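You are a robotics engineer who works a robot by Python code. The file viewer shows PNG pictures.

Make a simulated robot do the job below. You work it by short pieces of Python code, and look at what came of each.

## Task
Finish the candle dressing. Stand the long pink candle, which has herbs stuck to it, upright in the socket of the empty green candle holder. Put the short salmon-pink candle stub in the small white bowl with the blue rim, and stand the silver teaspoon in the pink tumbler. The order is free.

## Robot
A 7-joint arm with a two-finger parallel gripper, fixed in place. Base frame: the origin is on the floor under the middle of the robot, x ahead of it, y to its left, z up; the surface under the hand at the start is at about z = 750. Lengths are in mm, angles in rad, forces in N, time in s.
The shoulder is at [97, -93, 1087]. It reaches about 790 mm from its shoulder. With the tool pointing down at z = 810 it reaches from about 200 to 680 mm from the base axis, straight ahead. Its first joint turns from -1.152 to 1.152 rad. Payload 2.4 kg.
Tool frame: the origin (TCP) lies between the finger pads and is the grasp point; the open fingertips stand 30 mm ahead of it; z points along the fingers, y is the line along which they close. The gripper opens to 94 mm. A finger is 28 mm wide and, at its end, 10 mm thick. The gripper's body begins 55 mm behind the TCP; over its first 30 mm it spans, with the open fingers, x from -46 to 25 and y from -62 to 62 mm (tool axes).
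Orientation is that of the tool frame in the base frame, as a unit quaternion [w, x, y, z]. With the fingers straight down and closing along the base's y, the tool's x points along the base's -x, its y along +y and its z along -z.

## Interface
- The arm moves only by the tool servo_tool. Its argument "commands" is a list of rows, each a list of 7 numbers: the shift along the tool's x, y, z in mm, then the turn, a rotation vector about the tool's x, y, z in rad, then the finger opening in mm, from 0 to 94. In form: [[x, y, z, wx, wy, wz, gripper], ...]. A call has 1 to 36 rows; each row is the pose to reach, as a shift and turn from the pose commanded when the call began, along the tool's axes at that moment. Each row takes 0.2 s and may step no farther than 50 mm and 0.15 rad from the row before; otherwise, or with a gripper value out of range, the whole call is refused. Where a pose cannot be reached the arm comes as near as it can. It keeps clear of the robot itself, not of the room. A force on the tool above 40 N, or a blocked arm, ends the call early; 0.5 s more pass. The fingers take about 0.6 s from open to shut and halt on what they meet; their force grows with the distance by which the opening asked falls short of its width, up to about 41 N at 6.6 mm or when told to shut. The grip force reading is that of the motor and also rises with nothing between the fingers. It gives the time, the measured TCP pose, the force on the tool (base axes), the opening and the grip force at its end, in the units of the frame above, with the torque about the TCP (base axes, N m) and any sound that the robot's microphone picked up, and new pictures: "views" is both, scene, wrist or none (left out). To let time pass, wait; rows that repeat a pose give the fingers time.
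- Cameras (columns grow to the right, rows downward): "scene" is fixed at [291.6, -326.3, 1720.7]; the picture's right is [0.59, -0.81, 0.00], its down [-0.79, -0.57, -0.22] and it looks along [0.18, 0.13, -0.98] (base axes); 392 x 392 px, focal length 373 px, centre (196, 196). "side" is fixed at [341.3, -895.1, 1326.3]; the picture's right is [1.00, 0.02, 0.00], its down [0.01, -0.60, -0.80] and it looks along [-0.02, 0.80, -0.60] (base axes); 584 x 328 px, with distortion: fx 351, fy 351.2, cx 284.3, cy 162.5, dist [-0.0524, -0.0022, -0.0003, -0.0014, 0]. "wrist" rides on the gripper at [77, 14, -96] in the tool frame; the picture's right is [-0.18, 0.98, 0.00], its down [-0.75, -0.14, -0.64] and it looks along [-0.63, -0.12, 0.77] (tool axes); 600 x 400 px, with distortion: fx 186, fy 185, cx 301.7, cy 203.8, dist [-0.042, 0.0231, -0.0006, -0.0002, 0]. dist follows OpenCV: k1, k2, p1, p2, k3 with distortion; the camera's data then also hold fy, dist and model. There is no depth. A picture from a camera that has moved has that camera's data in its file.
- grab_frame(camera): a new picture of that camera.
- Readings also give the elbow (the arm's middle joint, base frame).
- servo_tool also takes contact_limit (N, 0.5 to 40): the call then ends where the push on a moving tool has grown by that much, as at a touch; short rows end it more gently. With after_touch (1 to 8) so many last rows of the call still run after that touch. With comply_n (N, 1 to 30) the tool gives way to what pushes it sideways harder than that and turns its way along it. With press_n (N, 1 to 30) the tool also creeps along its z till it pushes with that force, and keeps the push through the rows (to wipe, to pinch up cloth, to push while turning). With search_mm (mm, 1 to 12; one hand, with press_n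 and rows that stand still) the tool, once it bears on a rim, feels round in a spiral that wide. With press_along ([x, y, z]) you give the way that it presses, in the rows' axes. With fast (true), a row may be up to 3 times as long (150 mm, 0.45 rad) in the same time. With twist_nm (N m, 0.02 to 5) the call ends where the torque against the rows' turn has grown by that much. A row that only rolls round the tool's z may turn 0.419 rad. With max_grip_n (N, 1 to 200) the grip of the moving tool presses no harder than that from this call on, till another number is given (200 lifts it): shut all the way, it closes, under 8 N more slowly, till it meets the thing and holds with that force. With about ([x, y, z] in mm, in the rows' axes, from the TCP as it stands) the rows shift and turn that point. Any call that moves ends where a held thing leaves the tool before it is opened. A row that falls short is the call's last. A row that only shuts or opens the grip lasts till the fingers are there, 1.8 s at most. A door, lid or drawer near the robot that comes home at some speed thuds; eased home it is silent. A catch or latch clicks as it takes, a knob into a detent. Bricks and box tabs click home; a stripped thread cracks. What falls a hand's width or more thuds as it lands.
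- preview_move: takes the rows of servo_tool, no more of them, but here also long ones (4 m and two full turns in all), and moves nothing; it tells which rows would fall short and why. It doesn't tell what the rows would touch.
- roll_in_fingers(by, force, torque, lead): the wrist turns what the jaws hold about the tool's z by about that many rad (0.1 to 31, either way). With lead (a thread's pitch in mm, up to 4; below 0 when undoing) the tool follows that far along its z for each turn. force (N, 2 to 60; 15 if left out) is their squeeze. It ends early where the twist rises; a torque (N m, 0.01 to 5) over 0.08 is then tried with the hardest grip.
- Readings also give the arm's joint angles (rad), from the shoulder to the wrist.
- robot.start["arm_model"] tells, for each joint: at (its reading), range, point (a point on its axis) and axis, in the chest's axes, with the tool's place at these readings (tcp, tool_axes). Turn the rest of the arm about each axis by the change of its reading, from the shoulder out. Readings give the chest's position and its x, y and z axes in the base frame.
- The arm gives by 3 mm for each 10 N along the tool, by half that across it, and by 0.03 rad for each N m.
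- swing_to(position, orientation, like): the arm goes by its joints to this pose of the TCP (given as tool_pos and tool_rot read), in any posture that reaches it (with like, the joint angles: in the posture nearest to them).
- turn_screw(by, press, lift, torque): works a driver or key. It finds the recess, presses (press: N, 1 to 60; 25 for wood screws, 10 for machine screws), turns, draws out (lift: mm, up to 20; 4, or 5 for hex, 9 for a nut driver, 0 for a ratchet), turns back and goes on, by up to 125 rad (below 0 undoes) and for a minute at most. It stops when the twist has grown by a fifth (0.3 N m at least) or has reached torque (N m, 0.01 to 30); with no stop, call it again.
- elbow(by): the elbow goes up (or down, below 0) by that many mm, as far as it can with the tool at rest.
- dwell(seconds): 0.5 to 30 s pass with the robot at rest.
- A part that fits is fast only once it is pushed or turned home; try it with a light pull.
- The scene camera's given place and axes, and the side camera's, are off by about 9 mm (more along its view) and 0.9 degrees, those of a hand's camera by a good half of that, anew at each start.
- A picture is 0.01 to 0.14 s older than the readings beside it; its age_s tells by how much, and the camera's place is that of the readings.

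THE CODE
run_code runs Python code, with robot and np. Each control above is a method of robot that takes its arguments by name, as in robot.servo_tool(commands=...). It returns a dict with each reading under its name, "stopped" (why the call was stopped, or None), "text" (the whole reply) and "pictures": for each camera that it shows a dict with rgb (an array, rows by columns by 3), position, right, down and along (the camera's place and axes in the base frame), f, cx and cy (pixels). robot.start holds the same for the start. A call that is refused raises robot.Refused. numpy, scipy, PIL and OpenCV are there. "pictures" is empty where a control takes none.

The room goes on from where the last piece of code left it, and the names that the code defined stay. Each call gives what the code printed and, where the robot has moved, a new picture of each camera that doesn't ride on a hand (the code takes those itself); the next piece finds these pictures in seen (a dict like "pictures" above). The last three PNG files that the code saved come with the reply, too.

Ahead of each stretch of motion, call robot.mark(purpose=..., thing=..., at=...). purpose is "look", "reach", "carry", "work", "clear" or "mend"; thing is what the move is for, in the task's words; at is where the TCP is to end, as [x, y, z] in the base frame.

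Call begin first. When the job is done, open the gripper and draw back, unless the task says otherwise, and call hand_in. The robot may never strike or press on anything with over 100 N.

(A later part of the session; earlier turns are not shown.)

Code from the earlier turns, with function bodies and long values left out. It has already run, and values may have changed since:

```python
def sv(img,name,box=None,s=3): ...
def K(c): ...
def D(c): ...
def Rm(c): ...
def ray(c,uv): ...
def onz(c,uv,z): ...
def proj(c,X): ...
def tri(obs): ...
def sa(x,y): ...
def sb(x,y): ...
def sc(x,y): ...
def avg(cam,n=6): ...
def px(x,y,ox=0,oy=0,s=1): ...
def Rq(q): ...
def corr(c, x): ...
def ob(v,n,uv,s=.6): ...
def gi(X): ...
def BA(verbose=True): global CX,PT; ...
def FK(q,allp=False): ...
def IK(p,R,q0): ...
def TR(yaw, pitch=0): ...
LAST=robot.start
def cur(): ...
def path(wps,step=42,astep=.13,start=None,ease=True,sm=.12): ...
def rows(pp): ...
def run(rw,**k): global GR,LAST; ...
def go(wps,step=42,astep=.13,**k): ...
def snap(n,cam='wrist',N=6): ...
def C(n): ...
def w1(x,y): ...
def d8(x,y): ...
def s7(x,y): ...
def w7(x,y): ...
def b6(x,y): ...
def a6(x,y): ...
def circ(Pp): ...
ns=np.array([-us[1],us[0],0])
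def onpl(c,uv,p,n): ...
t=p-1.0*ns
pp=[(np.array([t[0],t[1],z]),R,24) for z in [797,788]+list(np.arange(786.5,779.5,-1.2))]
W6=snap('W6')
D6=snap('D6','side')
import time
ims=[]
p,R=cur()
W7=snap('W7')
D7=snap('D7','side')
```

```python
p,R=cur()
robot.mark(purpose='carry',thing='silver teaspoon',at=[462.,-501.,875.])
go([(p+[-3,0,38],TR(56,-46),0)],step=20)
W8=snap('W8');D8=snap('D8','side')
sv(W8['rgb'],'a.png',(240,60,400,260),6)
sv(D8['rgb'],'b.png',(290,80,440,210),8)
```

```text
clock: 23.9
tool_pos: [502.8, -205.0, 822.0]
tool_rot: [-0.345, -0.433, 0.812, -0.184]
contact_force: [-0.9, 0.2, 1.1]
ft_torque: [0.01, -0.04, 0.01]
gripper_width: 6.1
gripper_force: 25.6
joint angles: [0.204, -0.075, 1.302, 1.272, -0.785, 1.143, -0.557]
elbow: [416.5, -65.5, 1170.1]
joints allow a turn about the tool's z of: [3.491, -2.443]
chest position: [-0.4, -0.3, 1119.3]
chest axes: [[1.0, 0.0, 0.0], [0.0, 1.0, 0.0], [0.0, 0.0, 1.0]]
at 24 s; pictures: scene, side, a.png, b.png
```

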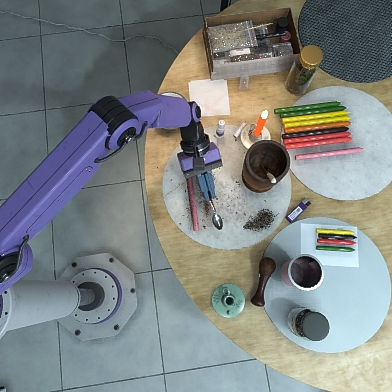

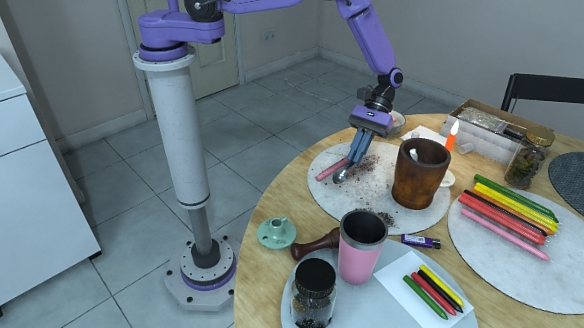

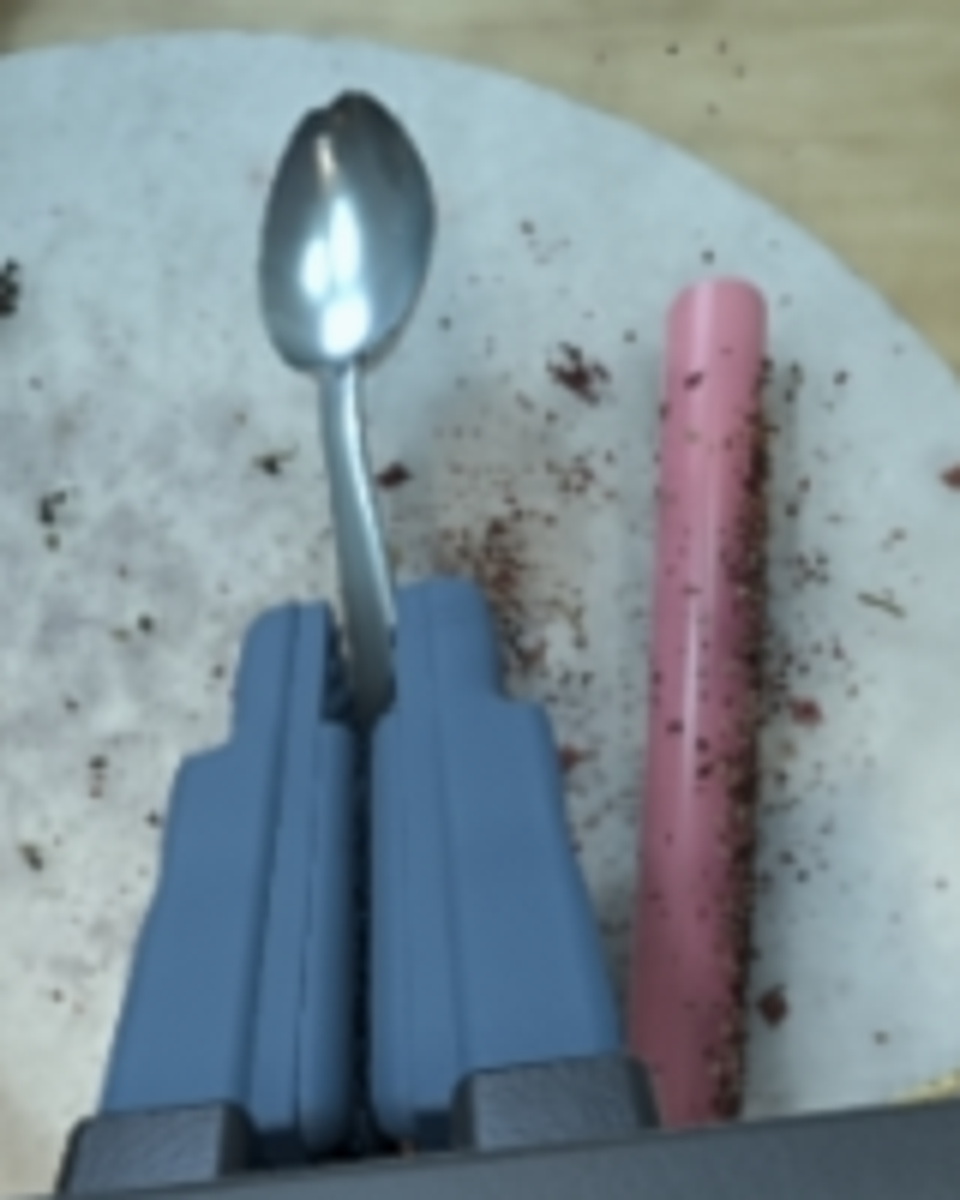

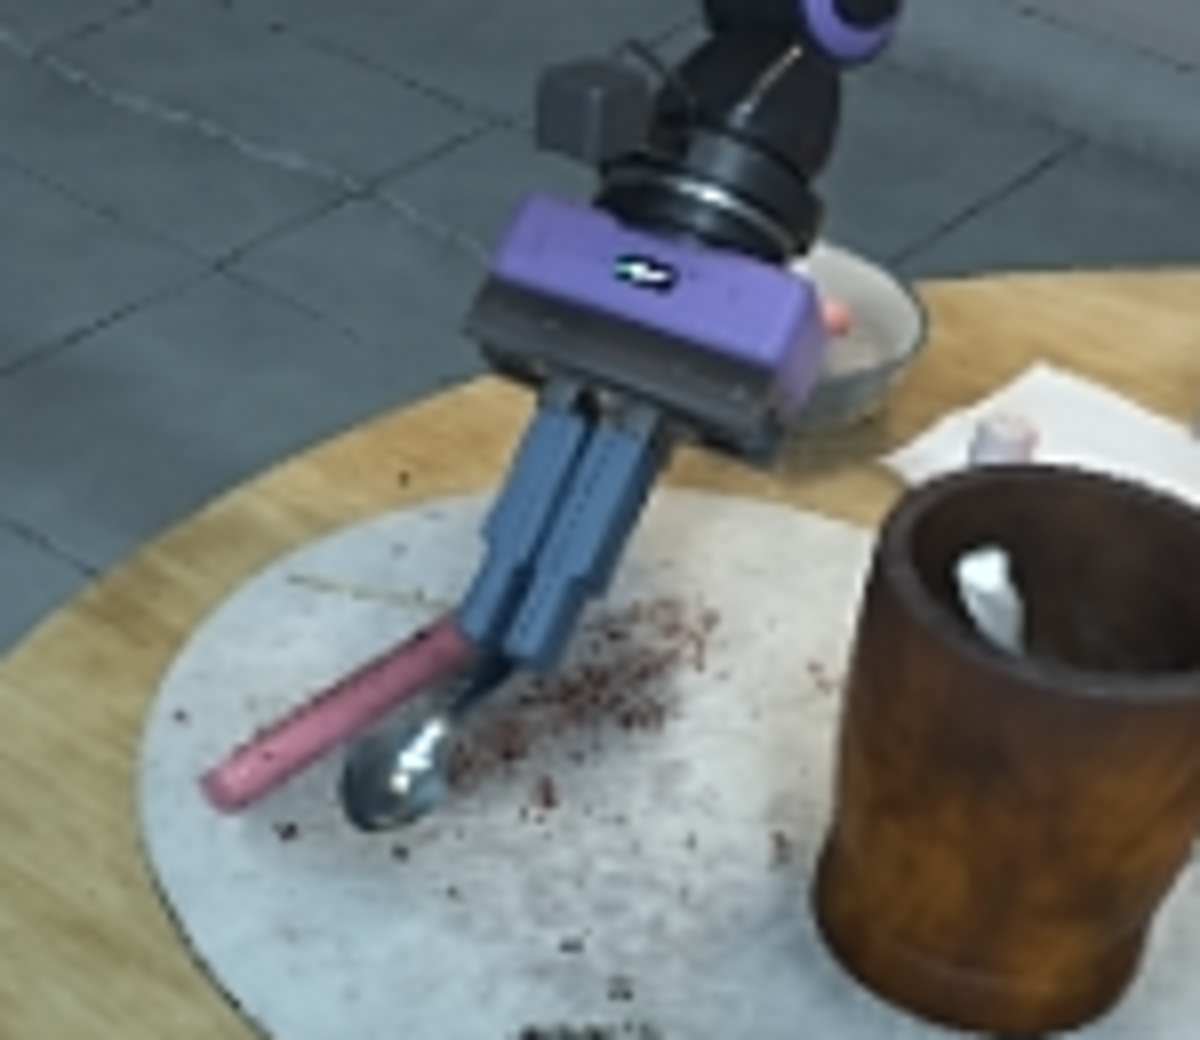

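```python
p,R=cur()
TU=np.array([463.,-502.3,880]);yawT=5;hT=np.array([np.cos(np.radians(yawT)),np.sin(np.radians(yawT)),0])
Rt=TR(yawT,25);tipT=np.array([55.5,1,96])
hv=TU-3*hT+[0,0,126]
pp=path([([478,-275,925],TR(38,-18),0),([462,-410,1004],TR(15,13),0),(hv,Rt,0)],step=38,astep=.125)
q=np.array(LAST['joint angles'])
for a,b,g in pp:
    tp=a+b@tipT;q,e=IK(a,b,q);print(a.round(),tp.round(),round(np.linalg.norm((tp-TU)[:2])),q.round(2))
rw=rows(pp);pv=robot.preview_move(commands=rw)['text'];print(pv)
ok=all((a+b@tipT)[2]>890 or np.linalg.norm((a+b@tipT-TU)[:2])>70 for a,b,g in pp)
if ok and 'every row' in pv:
    run(rw)
    W9=snap('W9');D9=snap('D9','side');S9=snap('S9','scene')
    sv(W9['rgb'],'a.png',(200,40,420,260),5)
    sv(D9['rgb'],'b.png',(300,90,440,290),6)
```

```text
[ 501. -208.  830.] [ 439. -295.  800.] 209 [ 0.21 -0.07  1.26  1.31 -0.77  1.12 -0.56]
[ 496. -217.  848.] [ 432. -299.  810.] 206 [ 0.24 -0.05  1.17  1.38 -0.71  1.07 -0.59]
[ 491. -230.  871.] [ 424. -305.  822.] 201 [ 0.28 -0.03  1.07  1.45 -0.63  1.01 -0.64]
[ 486. -245.  892.] [ 418. -311.  834.] 196 [ 0.31 -0.    0.98  1.49 -0.54  0.97 -0.71]
[ 481. -262.  911.] [ 414. -319.  844.] 190 [ 0.36  0.02  0.9   1.51 -0.43  0.95 -0.79]
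[ 477. -279.  929.] [ 412. -327.  853.] 182 [ 0.4   0.05  0.85  1.52 -0.33  0.93 -0.88]
[ 473. -299.  947.] [ 412. -339.  864.] 171 [ 0.45  0.07  0.79  1.53 -0.23  0.91 -0.94]
[ 470. -321.  966.] [ 414. -353.  876.] 157 [ 0.49  0.09  0.75  1.52 -0.13  0.9  -1.01]
[ 467. -345.  982.] [ 417. -370.  887.] 140 [ 0.54  0.11  0.72  1.49 -0.02  0.9  -1.08]
[ 464. -371.  996.] [ 422. -388.  895.] 121 [ 0.6   0.13  0.72  1.45  0.1   0.91 -1.14]
[ 462. -399. 1003.] [ 428. -409.  898.] 99 [ 0.65  0.15  0.74  1.39  0.21  0.93 -1.2 ]
[ 461. -433. 1005.] [ 435. -438.  897.] 70 [ 0.7   0.17  0.78  1.32  0.31  0.93 -1.25]
[ 460. -469. 1006.] [ 443. -471.  896.] 37 [ 0.75  0.18  0.84  1.21  0.4   0.94 -1.29]
[ 460. -493. 1006.] [ 448. -494.  896.] 17 [ 0.78  0.18  0.89  1.13  0.45  0.95 -1.3 ]
[ 460. -503. 1006.] [ 450. -502.  896.] 13 [ 0.79  0.18  0.92  1.09  0.47  0.96 -1.3 ]
every row is in reach
clock: 27.4
tool_pos: [456.7, -503.1, 1003.9]
tool_rot: [0.217, -0.037, 0.975, 0.01]
contact_force: [0.4, 0.4, -0.2]
ft_torque: [-0.01, -0.03, -0.01]
gripper_width: 1.4
gripper_force: 22.7
joint angles: [0.784, 0.195, 0.915, 1.108, 0.475, 0.951, -1.304]
elbow: [232.9, -301.3, 1275.0]
joints allow a turn about the tool's z of: [4.189, -1.745]
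chest position: [-0.4, -0.3, 1119.3]
chest axes: [[1.0, 0.0, 0.0], [0.0, 1.0, 0.0], [0.0, 0.0, 1.0]]
at 27 s; pictures: scene, side, a.png, b.png
```

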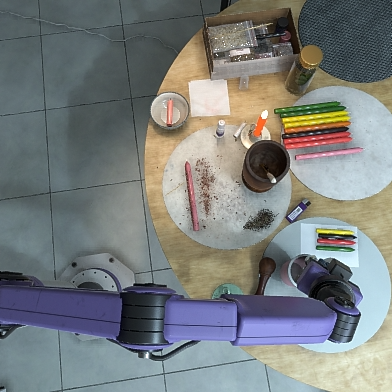

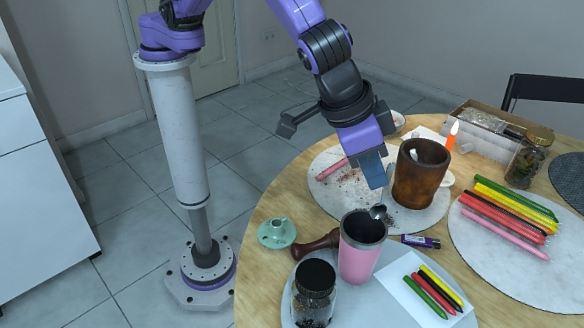

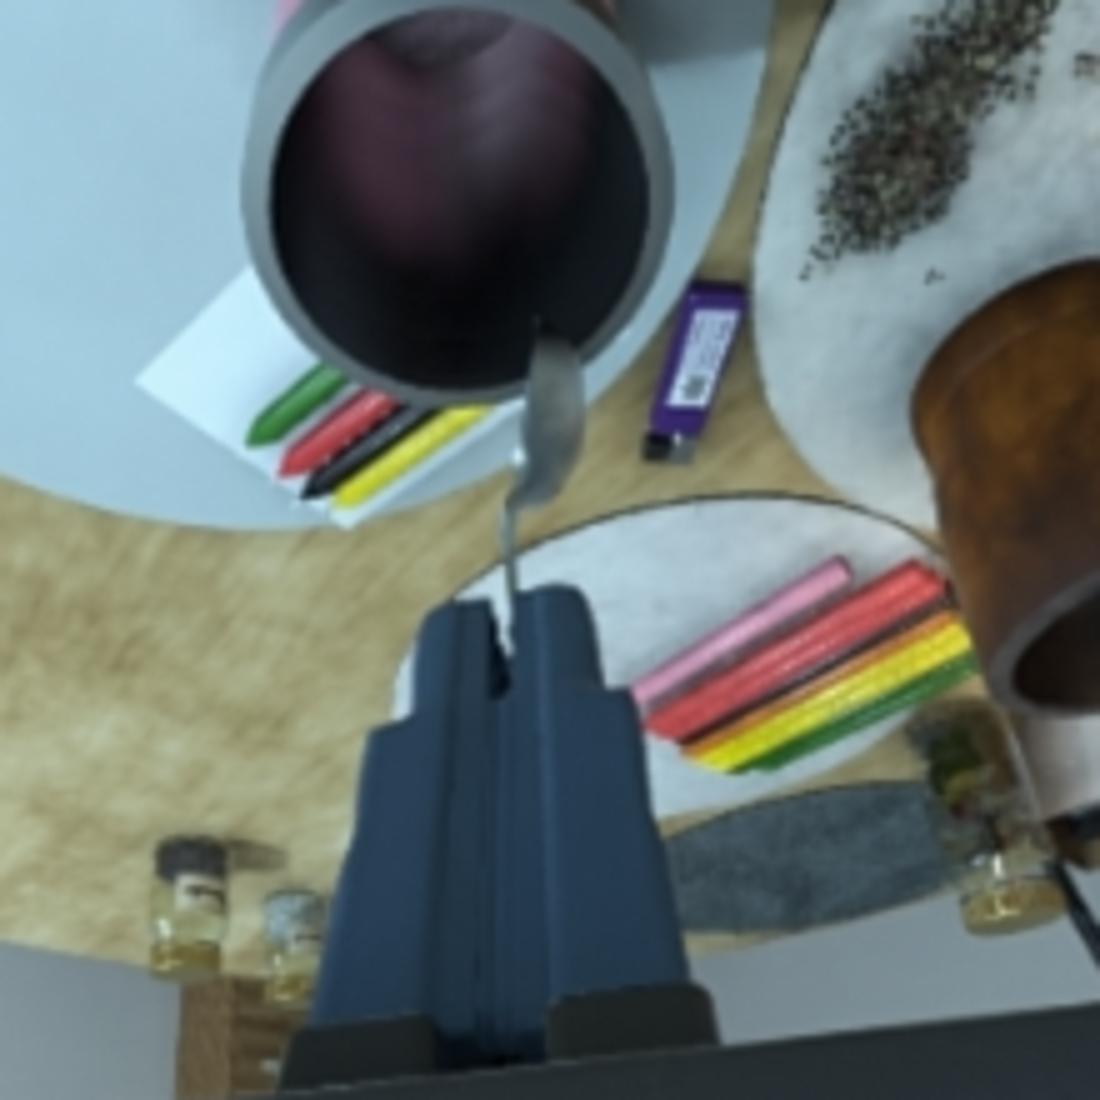

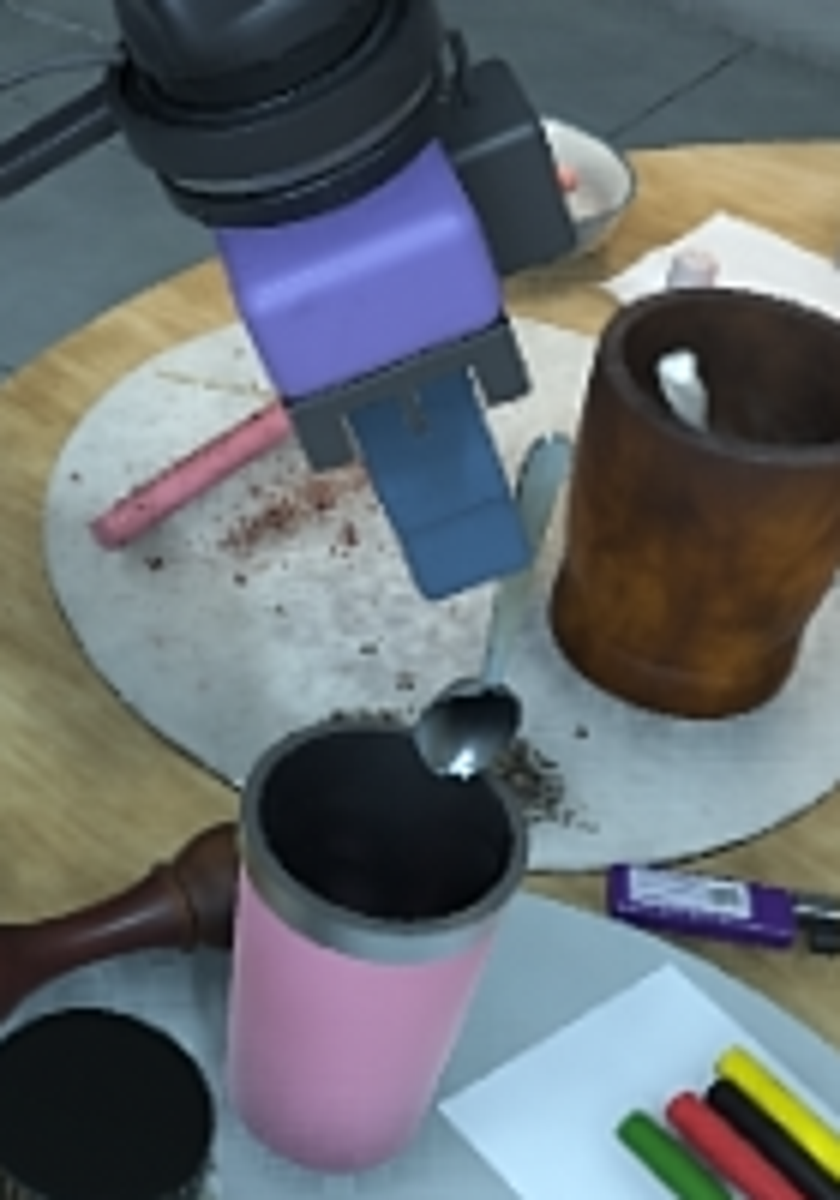

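```python
p,R=cur()
def w9(x,y): return px(x,y,200,40,5)
def d9(x,y): return px(x,y,300,90,6)
c=C('W9');d=C('D9')
print('tip',tri([(c,w9(538,318)),(d,d9(460,780))]))
print('neck',tri([(c,w9(512,505)),(d,d9(490,680))]))
print('end',onpl(d,d9(555,433),p,R[:,1]),R.T@(onpl(d,d9(555,433),p,R[:,1])-p))
for u in [(545,530),(515,510),(528,590),(500,590)]: print(R.T@(onpl(d,d9(*u),p,R[:,1])-p))
for u in [(428,602),(533,563)]: print('corner',R.T@(onpl(d,d9(*u),p-10*R[:,1],R[:,1])-p))
for z in (877,880,883):
    print(z,circ([onz(c,w9(*u),z) for u in [(271,200),(310,85),(380,25),(460,6),(560,35),(630,115),(650,200),(615,305),(460,388),(380,372),(300,300)]]),
      circ([onz(d,d9(*u),z) for u in [(260,800),(290,750),(360,729),(500,810),(512,850),(480,900),(410,920),(330,900),(280,860)]]))
print(p+R@[-14,0,30],R.T@(W9['position']-p),FK(LAST['joint angles'])[0])
```

```text
tip (array([ 484.739, -489.236,  882.201]), [array([0.8, 1.8]), array([-0.9,  0.7])])
neck (array([ 483.309, -498.899,  931.827]), [array([0.4, 0.7]), array([-0.3,  0.3])])
end [ 483.565 -501.081 1016.409] [-29.703   0.      0.102]
[-20.135   0.     29.233]
[-14.963  -0.     19.359]
[-11.351  -0.     47.112]
[-4.877 -0.    43.758]
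corner [ 12.462 -10.     29.002]
corner [-14.361 -10.     28.465]
877 (array([ 466.12 , -502.846]), np.float64(35.60586411861629)) (array([ 464.301, -498.546]), np.float64(34.81746615303335))
880 (array([ 464.24 , -502.759]), np.float64(35.00244068889934)) (array([ 463.444, -501.242]), np.float64(34.581663772484866))
883 (array([ 462.361, -502.672]), np.float64(34.39901725918582)) (array([ 462.588, -503.937]), np.float64(34.34586139195506))
[ 482.025 -501.082  982.673] [ 76.051  15.394 -95.203] [ 457.556 -502.922 1003.072]
at 27 s; pictures: none, as the robot has not moved
```

```python
TU=np.array([463.6,-502.4,880]);nT=np.array([-hT[1],hT[0],0]);cT=np.array([-14,0,30.])
def at(r,y,z,ph,g=0):
    Rr=TR(yawT,ph);c_=TU+r*hT+y*nT;c_[2]=z;return (c_-Rr@cT,Rr,g)
pp=[at(16,-2,982,24),at(12.5,-4,978,22),at(11,-5,968,20),at(11,-5,952,18),at(11,-4.5,933,16),at(11,-4,914,14),at(11,-3.5,897,12),at(11,-3,885,11),at(11,-3,880,10.5)]
robot.mark(purpose='carry',thing='silver teaspoon',at=list(map(float,at(11,-3,861,10.5)[0])))
run(rows(pp))
W10=snap('W10');D10=snap('D10','side')
sv(W10['rgb'],'a.png',(200,40,420,260),5)
sv(D10['rgb'],'b.png',(300,90,440,290),6)
```

```text
clock: 29.6
tool_pos: [457.9, -505.5, 907.2]
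tool_rot: [0.092, -0.048, 0.995, 0.003]
contact_force: [0.3, 0.4, -0.1]
ft_torque: [0.02, -0.01, -0.03]
gripper_width: 1.4
gripper_force: 22.3
joint angles: [0.757, 0.154, 1.171, 0.902, 0.187, 0.974, -1.103]
elbow: [266.5, -311.1, 1209.4]
joints allow a turn about the tool's z of: [4.014, -1.92]
chest position: [-0.4, -0.3, 1119.3]
chest axes: [[1.0, 0.0, 0.0], [0.0, 1.0, 0.0], [0.0, 0.0, 1.0]]
at 30 s; pictures: scene, side, a.png, b.png
```

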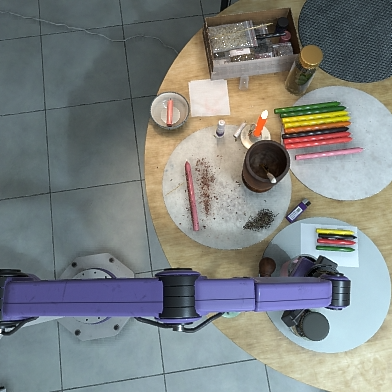

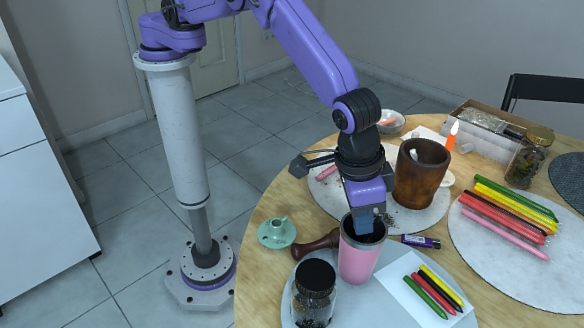

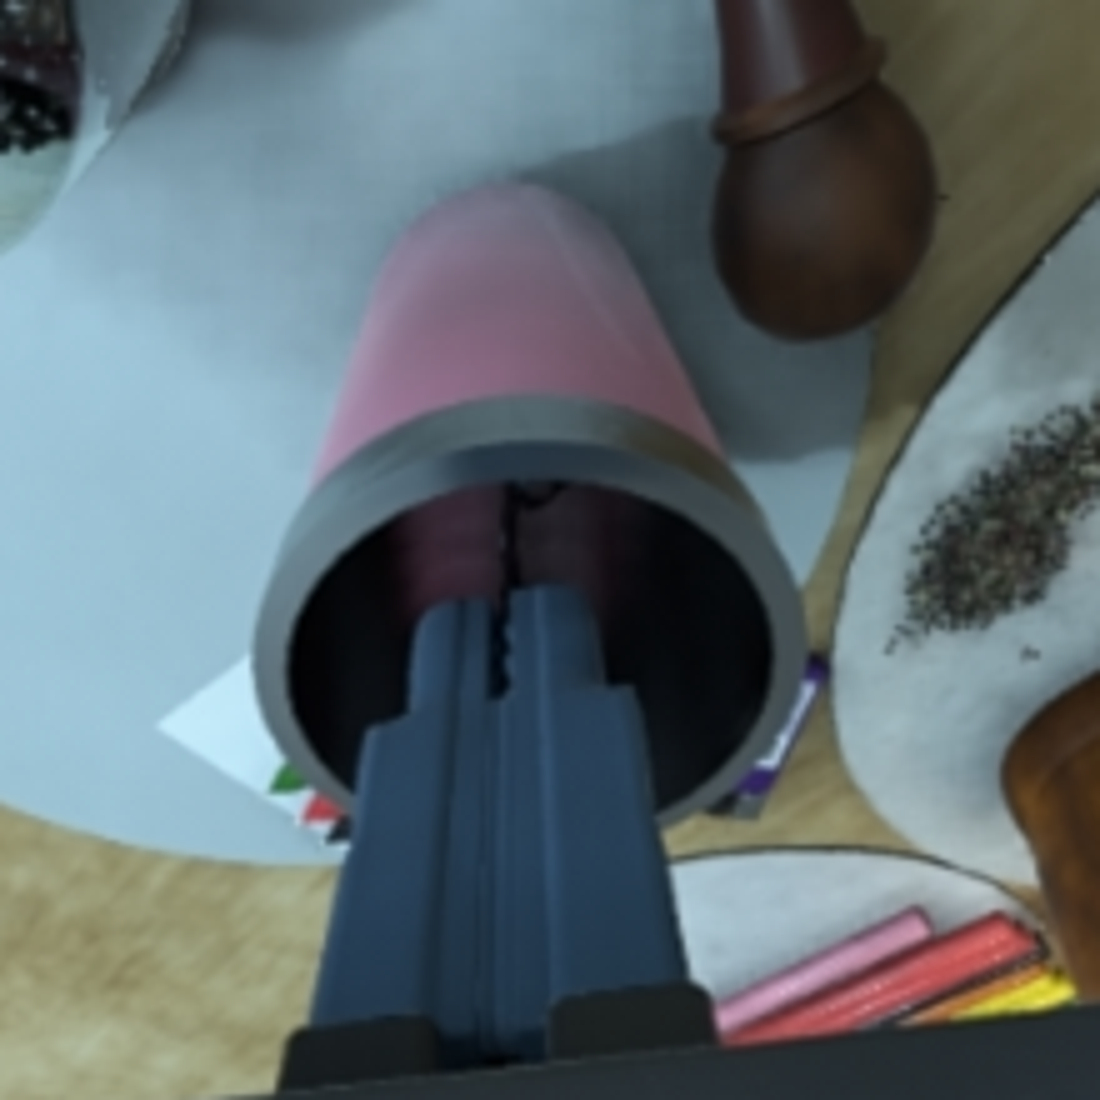

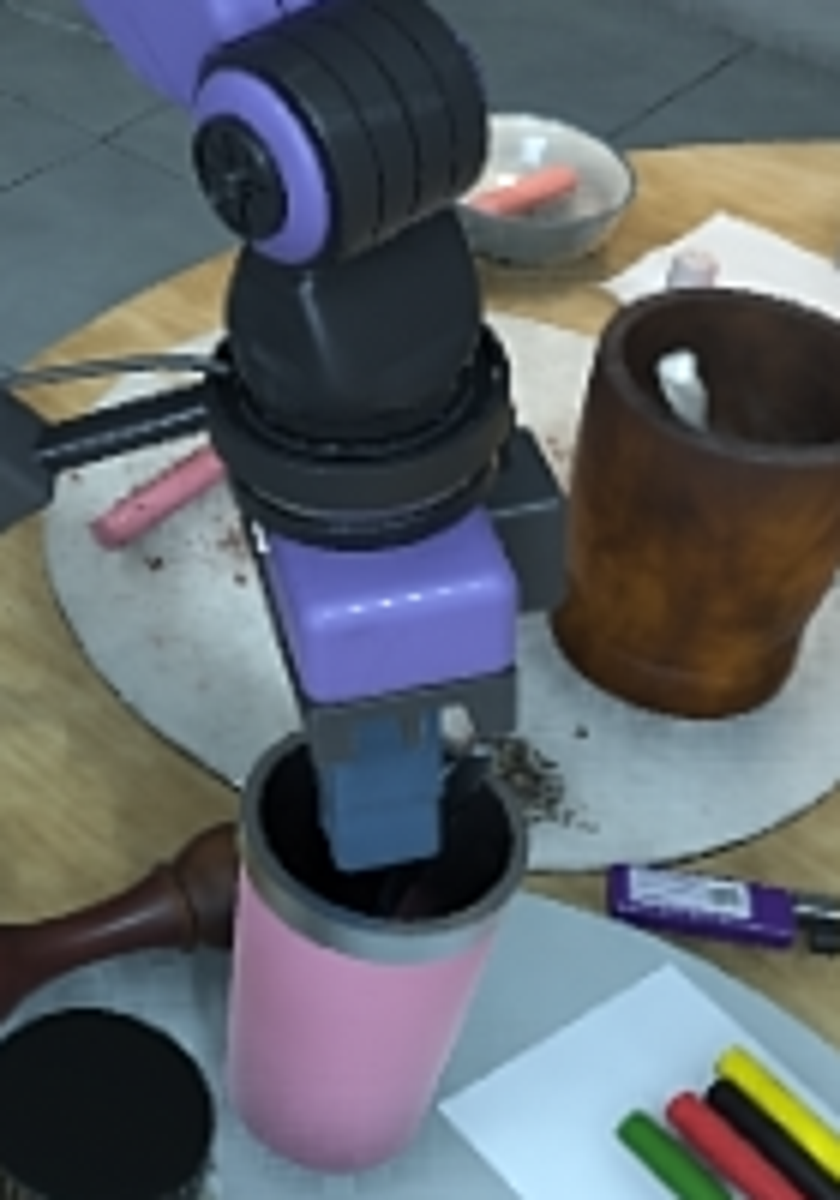

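```python
p,R=cur()
robot.mark(purpose='carry',thing='silver teaspoon',at=list(map(float,p-[0,0,20])))
run(rows([(p-[0,0,z],R,0) for z in [5,10,13,15,17,19,20.5,22,23.5]]),contact_limit=1.5)
W11=snap('W11');D11=snap('D11','side')
sv(W11['rgb'],'a.png',(200,40,420,260),5)
sv(D11['rgb'],'b.png',(300,90,440,290),6)
# candle measures from the earlier close views
for vn,oy,L,Rr_,e in [('W6',60,[(744,190),(722,520),(705,830)],[(869,165),(866,500)],(810,126)),('W8',60,[(667,330),(652,650),(629,1020)],[(767,312),(765,600),(745,1020)],(718,278))]:
    c=C(vn);ub=np.array([np.cos(np.radians(45.5)),np.sin(np.radians(45.5)),0]);nb=np.array([-ub[1],ub[0],0]);B=PT['candbase']
    print(vn,[[(onz(c,px(*u,240,oy,6),762.5)-B)@a for a in (ub,nb)] for u in L+Rr_] and np.array([[(onz(c,px(*u,240,oy,6),762.5)-B)@a for a in (ub,nb)] for u in L+Rr_]),(onz(c,px(*e,240,oy,6),770.5)-B)@ub)
```

```text
clock: 31.6
tool_pos: [457.7, -506.6, 884.5]
tool_rot: [0.092, -0.048, 0.995, 0.003]
contact_force: [-0.2, 0.3, -0.2]
ft_torque: [0.04, 0.02, -0.01]
gripper_width: 1.4
gripper_force: 21.9
joint angles: [0.759, 0.152, 1.223, 0.888, 0.192, 0.935, -1.112]
elbow: [272.1, -317.5, 1194.8]
joints allow a turn about the tool's z of: [4.014, -1.92]
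chest position: [-0.4, -0.3, 1119.3]
chest axes: [[1.0, 0.0, 0.0], [0.0, 1.0, 0.0], [0.0, 0.0, 1.0]]
W6 [[ 3.754 -7.917]
 [50.515 -8.804]
 [89.984 -8.999]
 [ 0.261  7.659]
 [47.265  8.252]] 1.6658225065858767
W8 [[  4.96   -7.351]
 [ 57.85   -8.239]
 [115.2    -9.76 ]
 [  2.158   8.116]
 [ 49.554   8.609]
 [114.206   7.211]] 1.4047440917696001
at 32 s; pictures: scene, side, a.png, b.png
```

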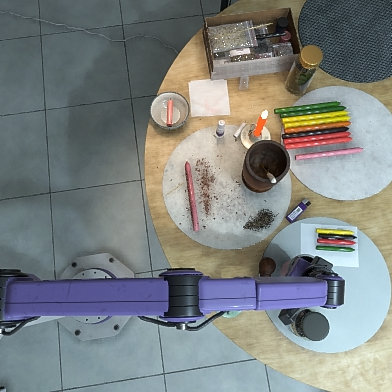

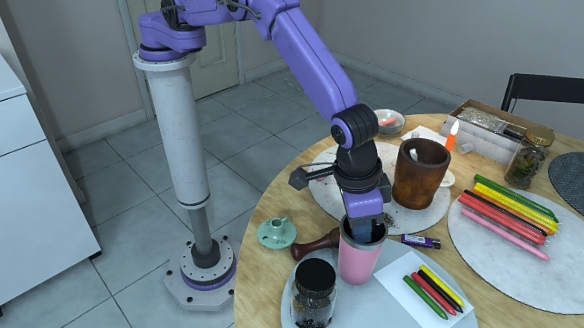

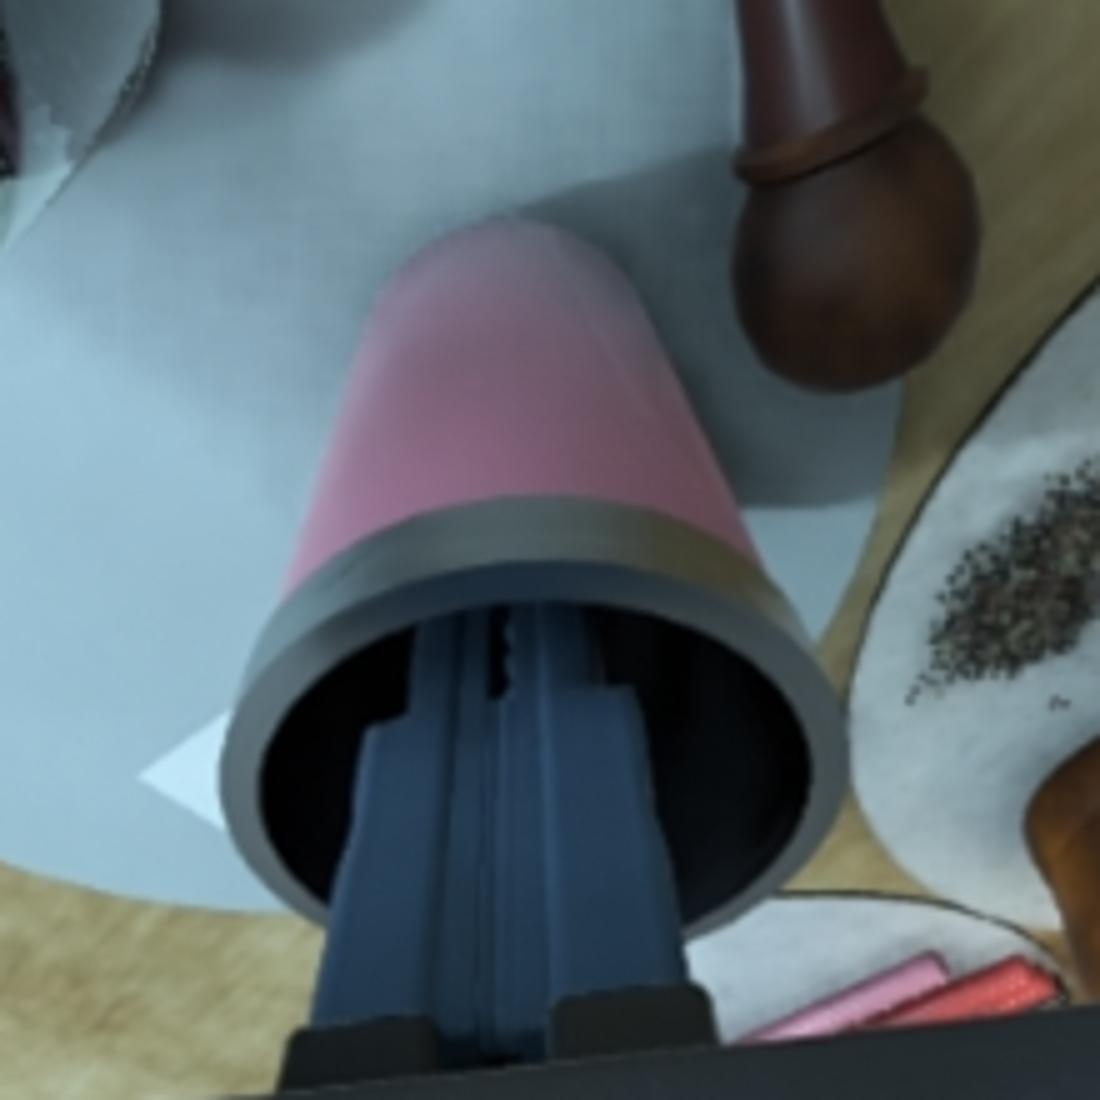

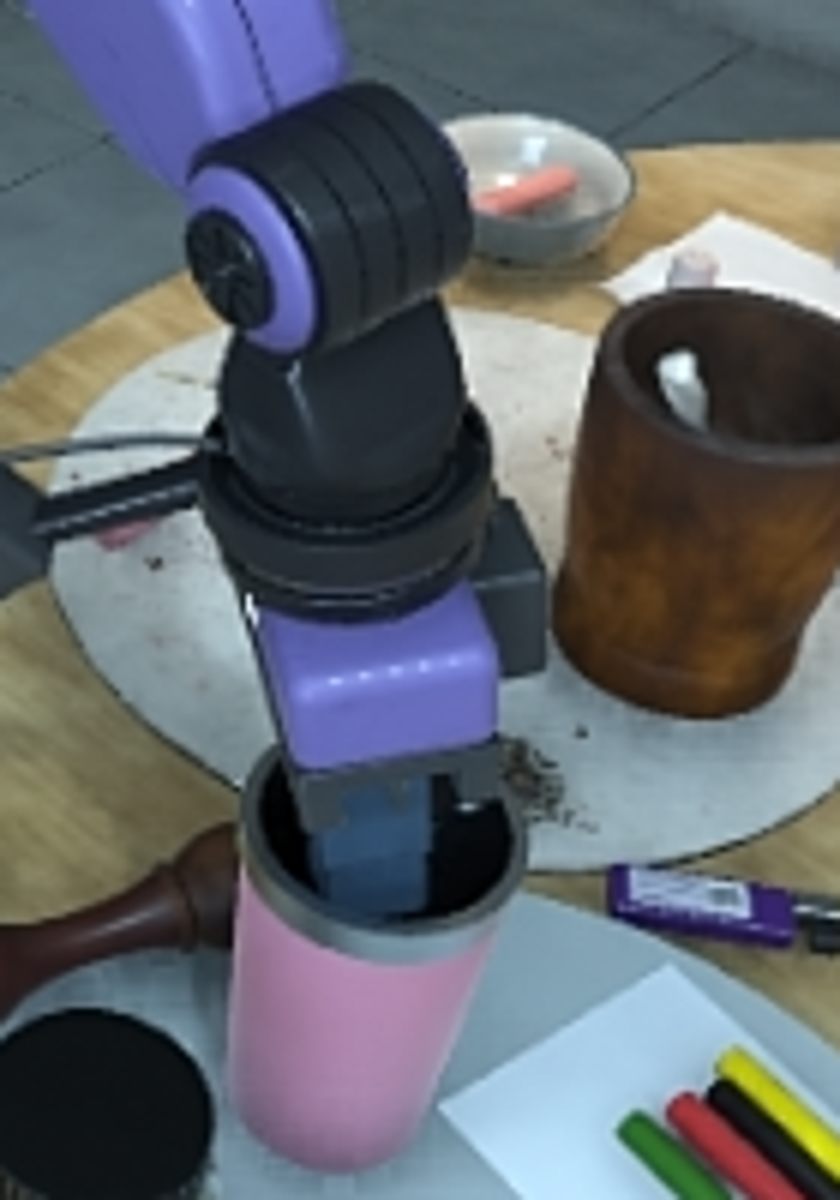

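```python
p,R=cur()
robot.mark(purpose='clear',thing='silver teaspoon',at=list(map(float,p+[-2,4,52])))
run(rows([(p,R,14),(p+[0,1,7],R,14),(p+[-1,2,22],R,14),(p+[-2,3,39],R,14),(p+[-2,4,52],R,14)]))
W12=snap('W12');D12=snap('D12','side')
sv(W12['rgb'],'a.png',(200,40,420,260),5)
sv(D12['rgb'],'b.png',(300,90,440,290),6)
```

```text
clock: 33.3
tool_pos: [454.3, -500.5, 936.3]
tool_rot: [0.09, -0.046, 0.995, 0.007]
contact_force: [-0.4, 0.7, -0.6]
ft_torque: [0.01, 0.01, -0.01]
gripper_width: 14.3
gripper_force: 0.1
joint angles: [0.752, 0.157, 1.105, 0.93, 0.182, 1.019, -1.093]
elbow: [264.7, -306.4, 1225.2]
joints allow a turn about the tool's z of: [4.014, -1.92]
chest position: [-0.4, -0.3, 1119.3]
chest axes: [[1.0, 0.0, 0.0], [0.0, 1.0, 0.0], [0.0, 0.0, 1.0]]
at 33 s; pictures: scene, side, a.png, b.png
```

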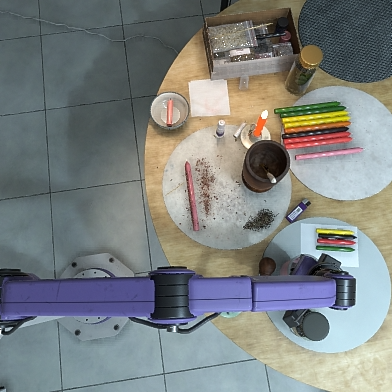

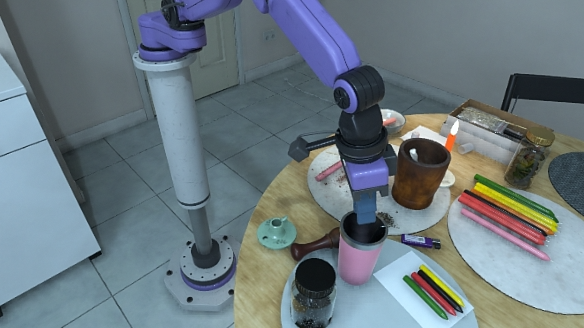

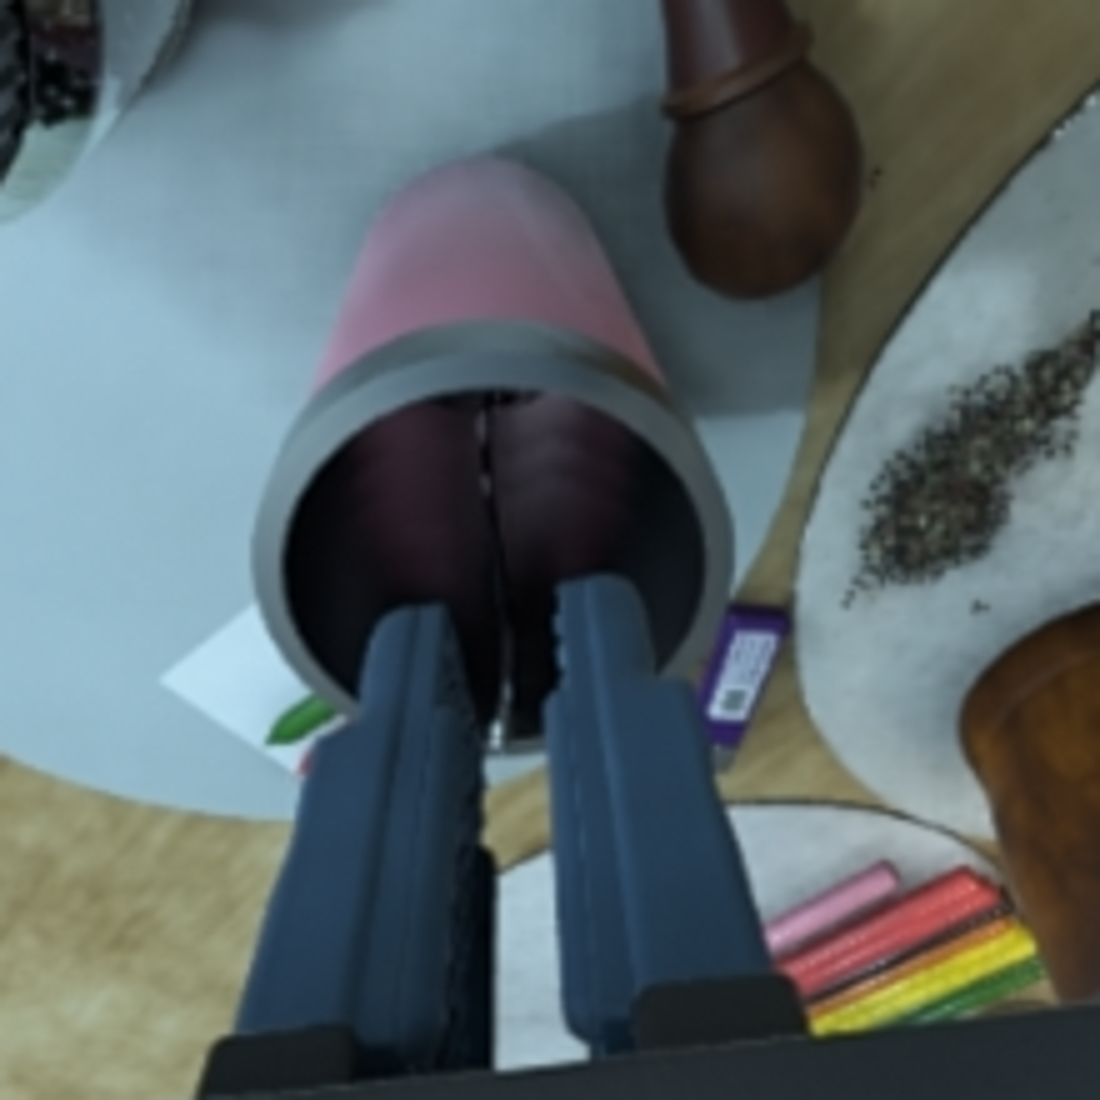

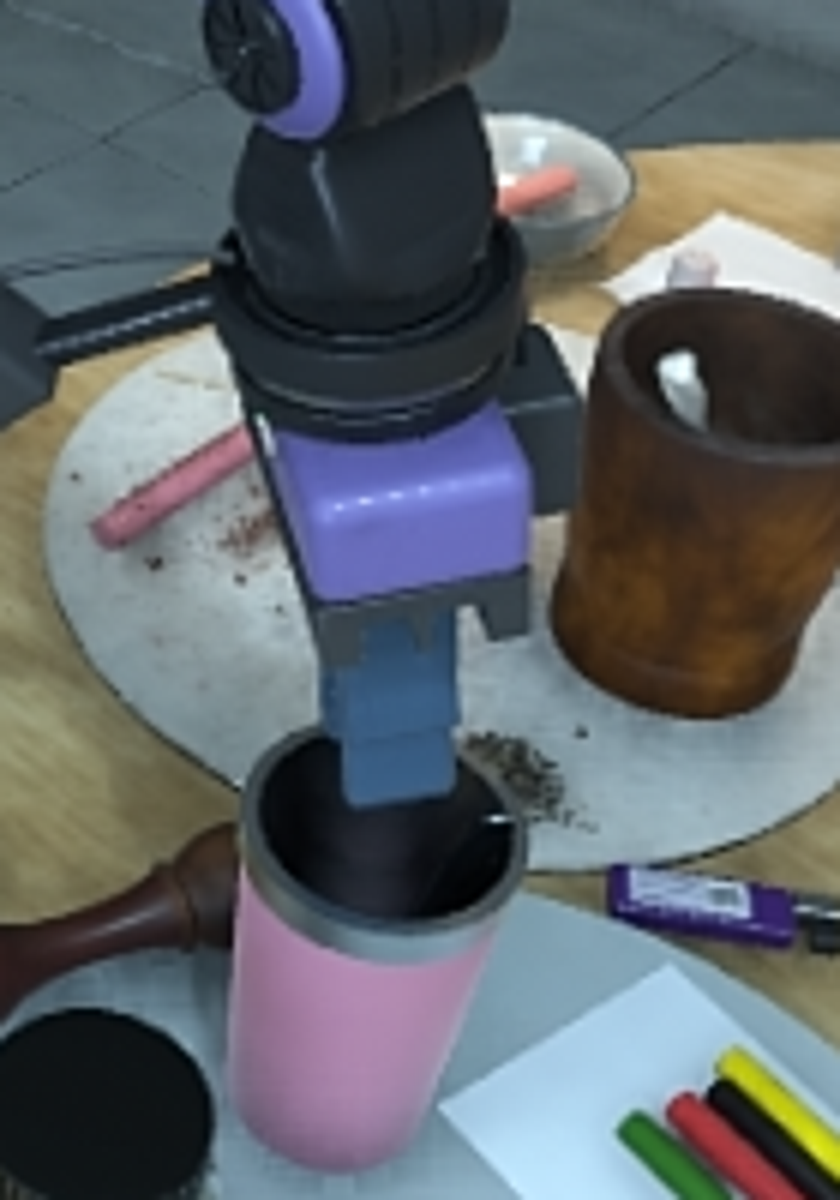

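```python
p,R=cur()
yc=45.1;ub=np.array([np.cos(np.radians(yc)),np.sin(np.radians(yc)),0]);nb=np.array([-ub[1],ub[0],0])
B=np.array([407.2,-242.3,762.5]);A=18;Rc=TR(yc,-A)
ca,sa_=np.cos(np.radians(A)),np.sin(np.radians(A))
tz=755.2+30*ca+14*sa_-0.8
zg=(tz-762.5)/ca;tc=B+80*ub-Rc@[0,0,zg];print(tc,zg)
rw=rows(path([([455,-425,930],TR(14,4),26),([464,-260,872],TR(37,-12),40),(tc+[0,0,32],Rc,40)],step=44))
print(len(rw),robot.preview_move(commands=rw)['text'])
robot.mark(purpose='reach',thing='long pink candle',at=list(map(float,tc)))
run(rw)
W13=snap('W13');D13=snap('D13','side');S13=snap('S13','scene')
sv(W13['rgb'],'a.png',(200,40,420,260),5)
sv(D13['rgb'],'b.png',(300,90,440,290),6)
sv(S13['rgb'],'c.png',(270,245,330,300),12)
```

```text
[ 469.348 -179.935  787.258] 26.03203173093073
10 every row is in reach
clock: 35.9
tool_pos: [470.9, -181.4, 817.0]
tool_rot: [-0.142, -0.379, 0.912, -0.064]
contact_force: [-0.6, -0.2, -0.4]
ft_torque: [-0.03, -0.02, 0.02]
gripper_width: 41.3
gripper_force: 0.0
joint angles: [0.271, -0.014, 1.047, 1.688, -0.482, 0.618, -0.62]
elbow: [388.0, -103.3, 1240.6]
joints allow a turn about the tool's z of: [3.665, -2.269]
chest position: [-0.4, -0.3, 1119.3]
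chest axes: [[1.0, 0.0, 0.0], [0.0, 1.0, 0.0], [0.0, 0.0, 1.0]]
at 36 s; pictures: scene, side, a.png, b.png, c.png
```

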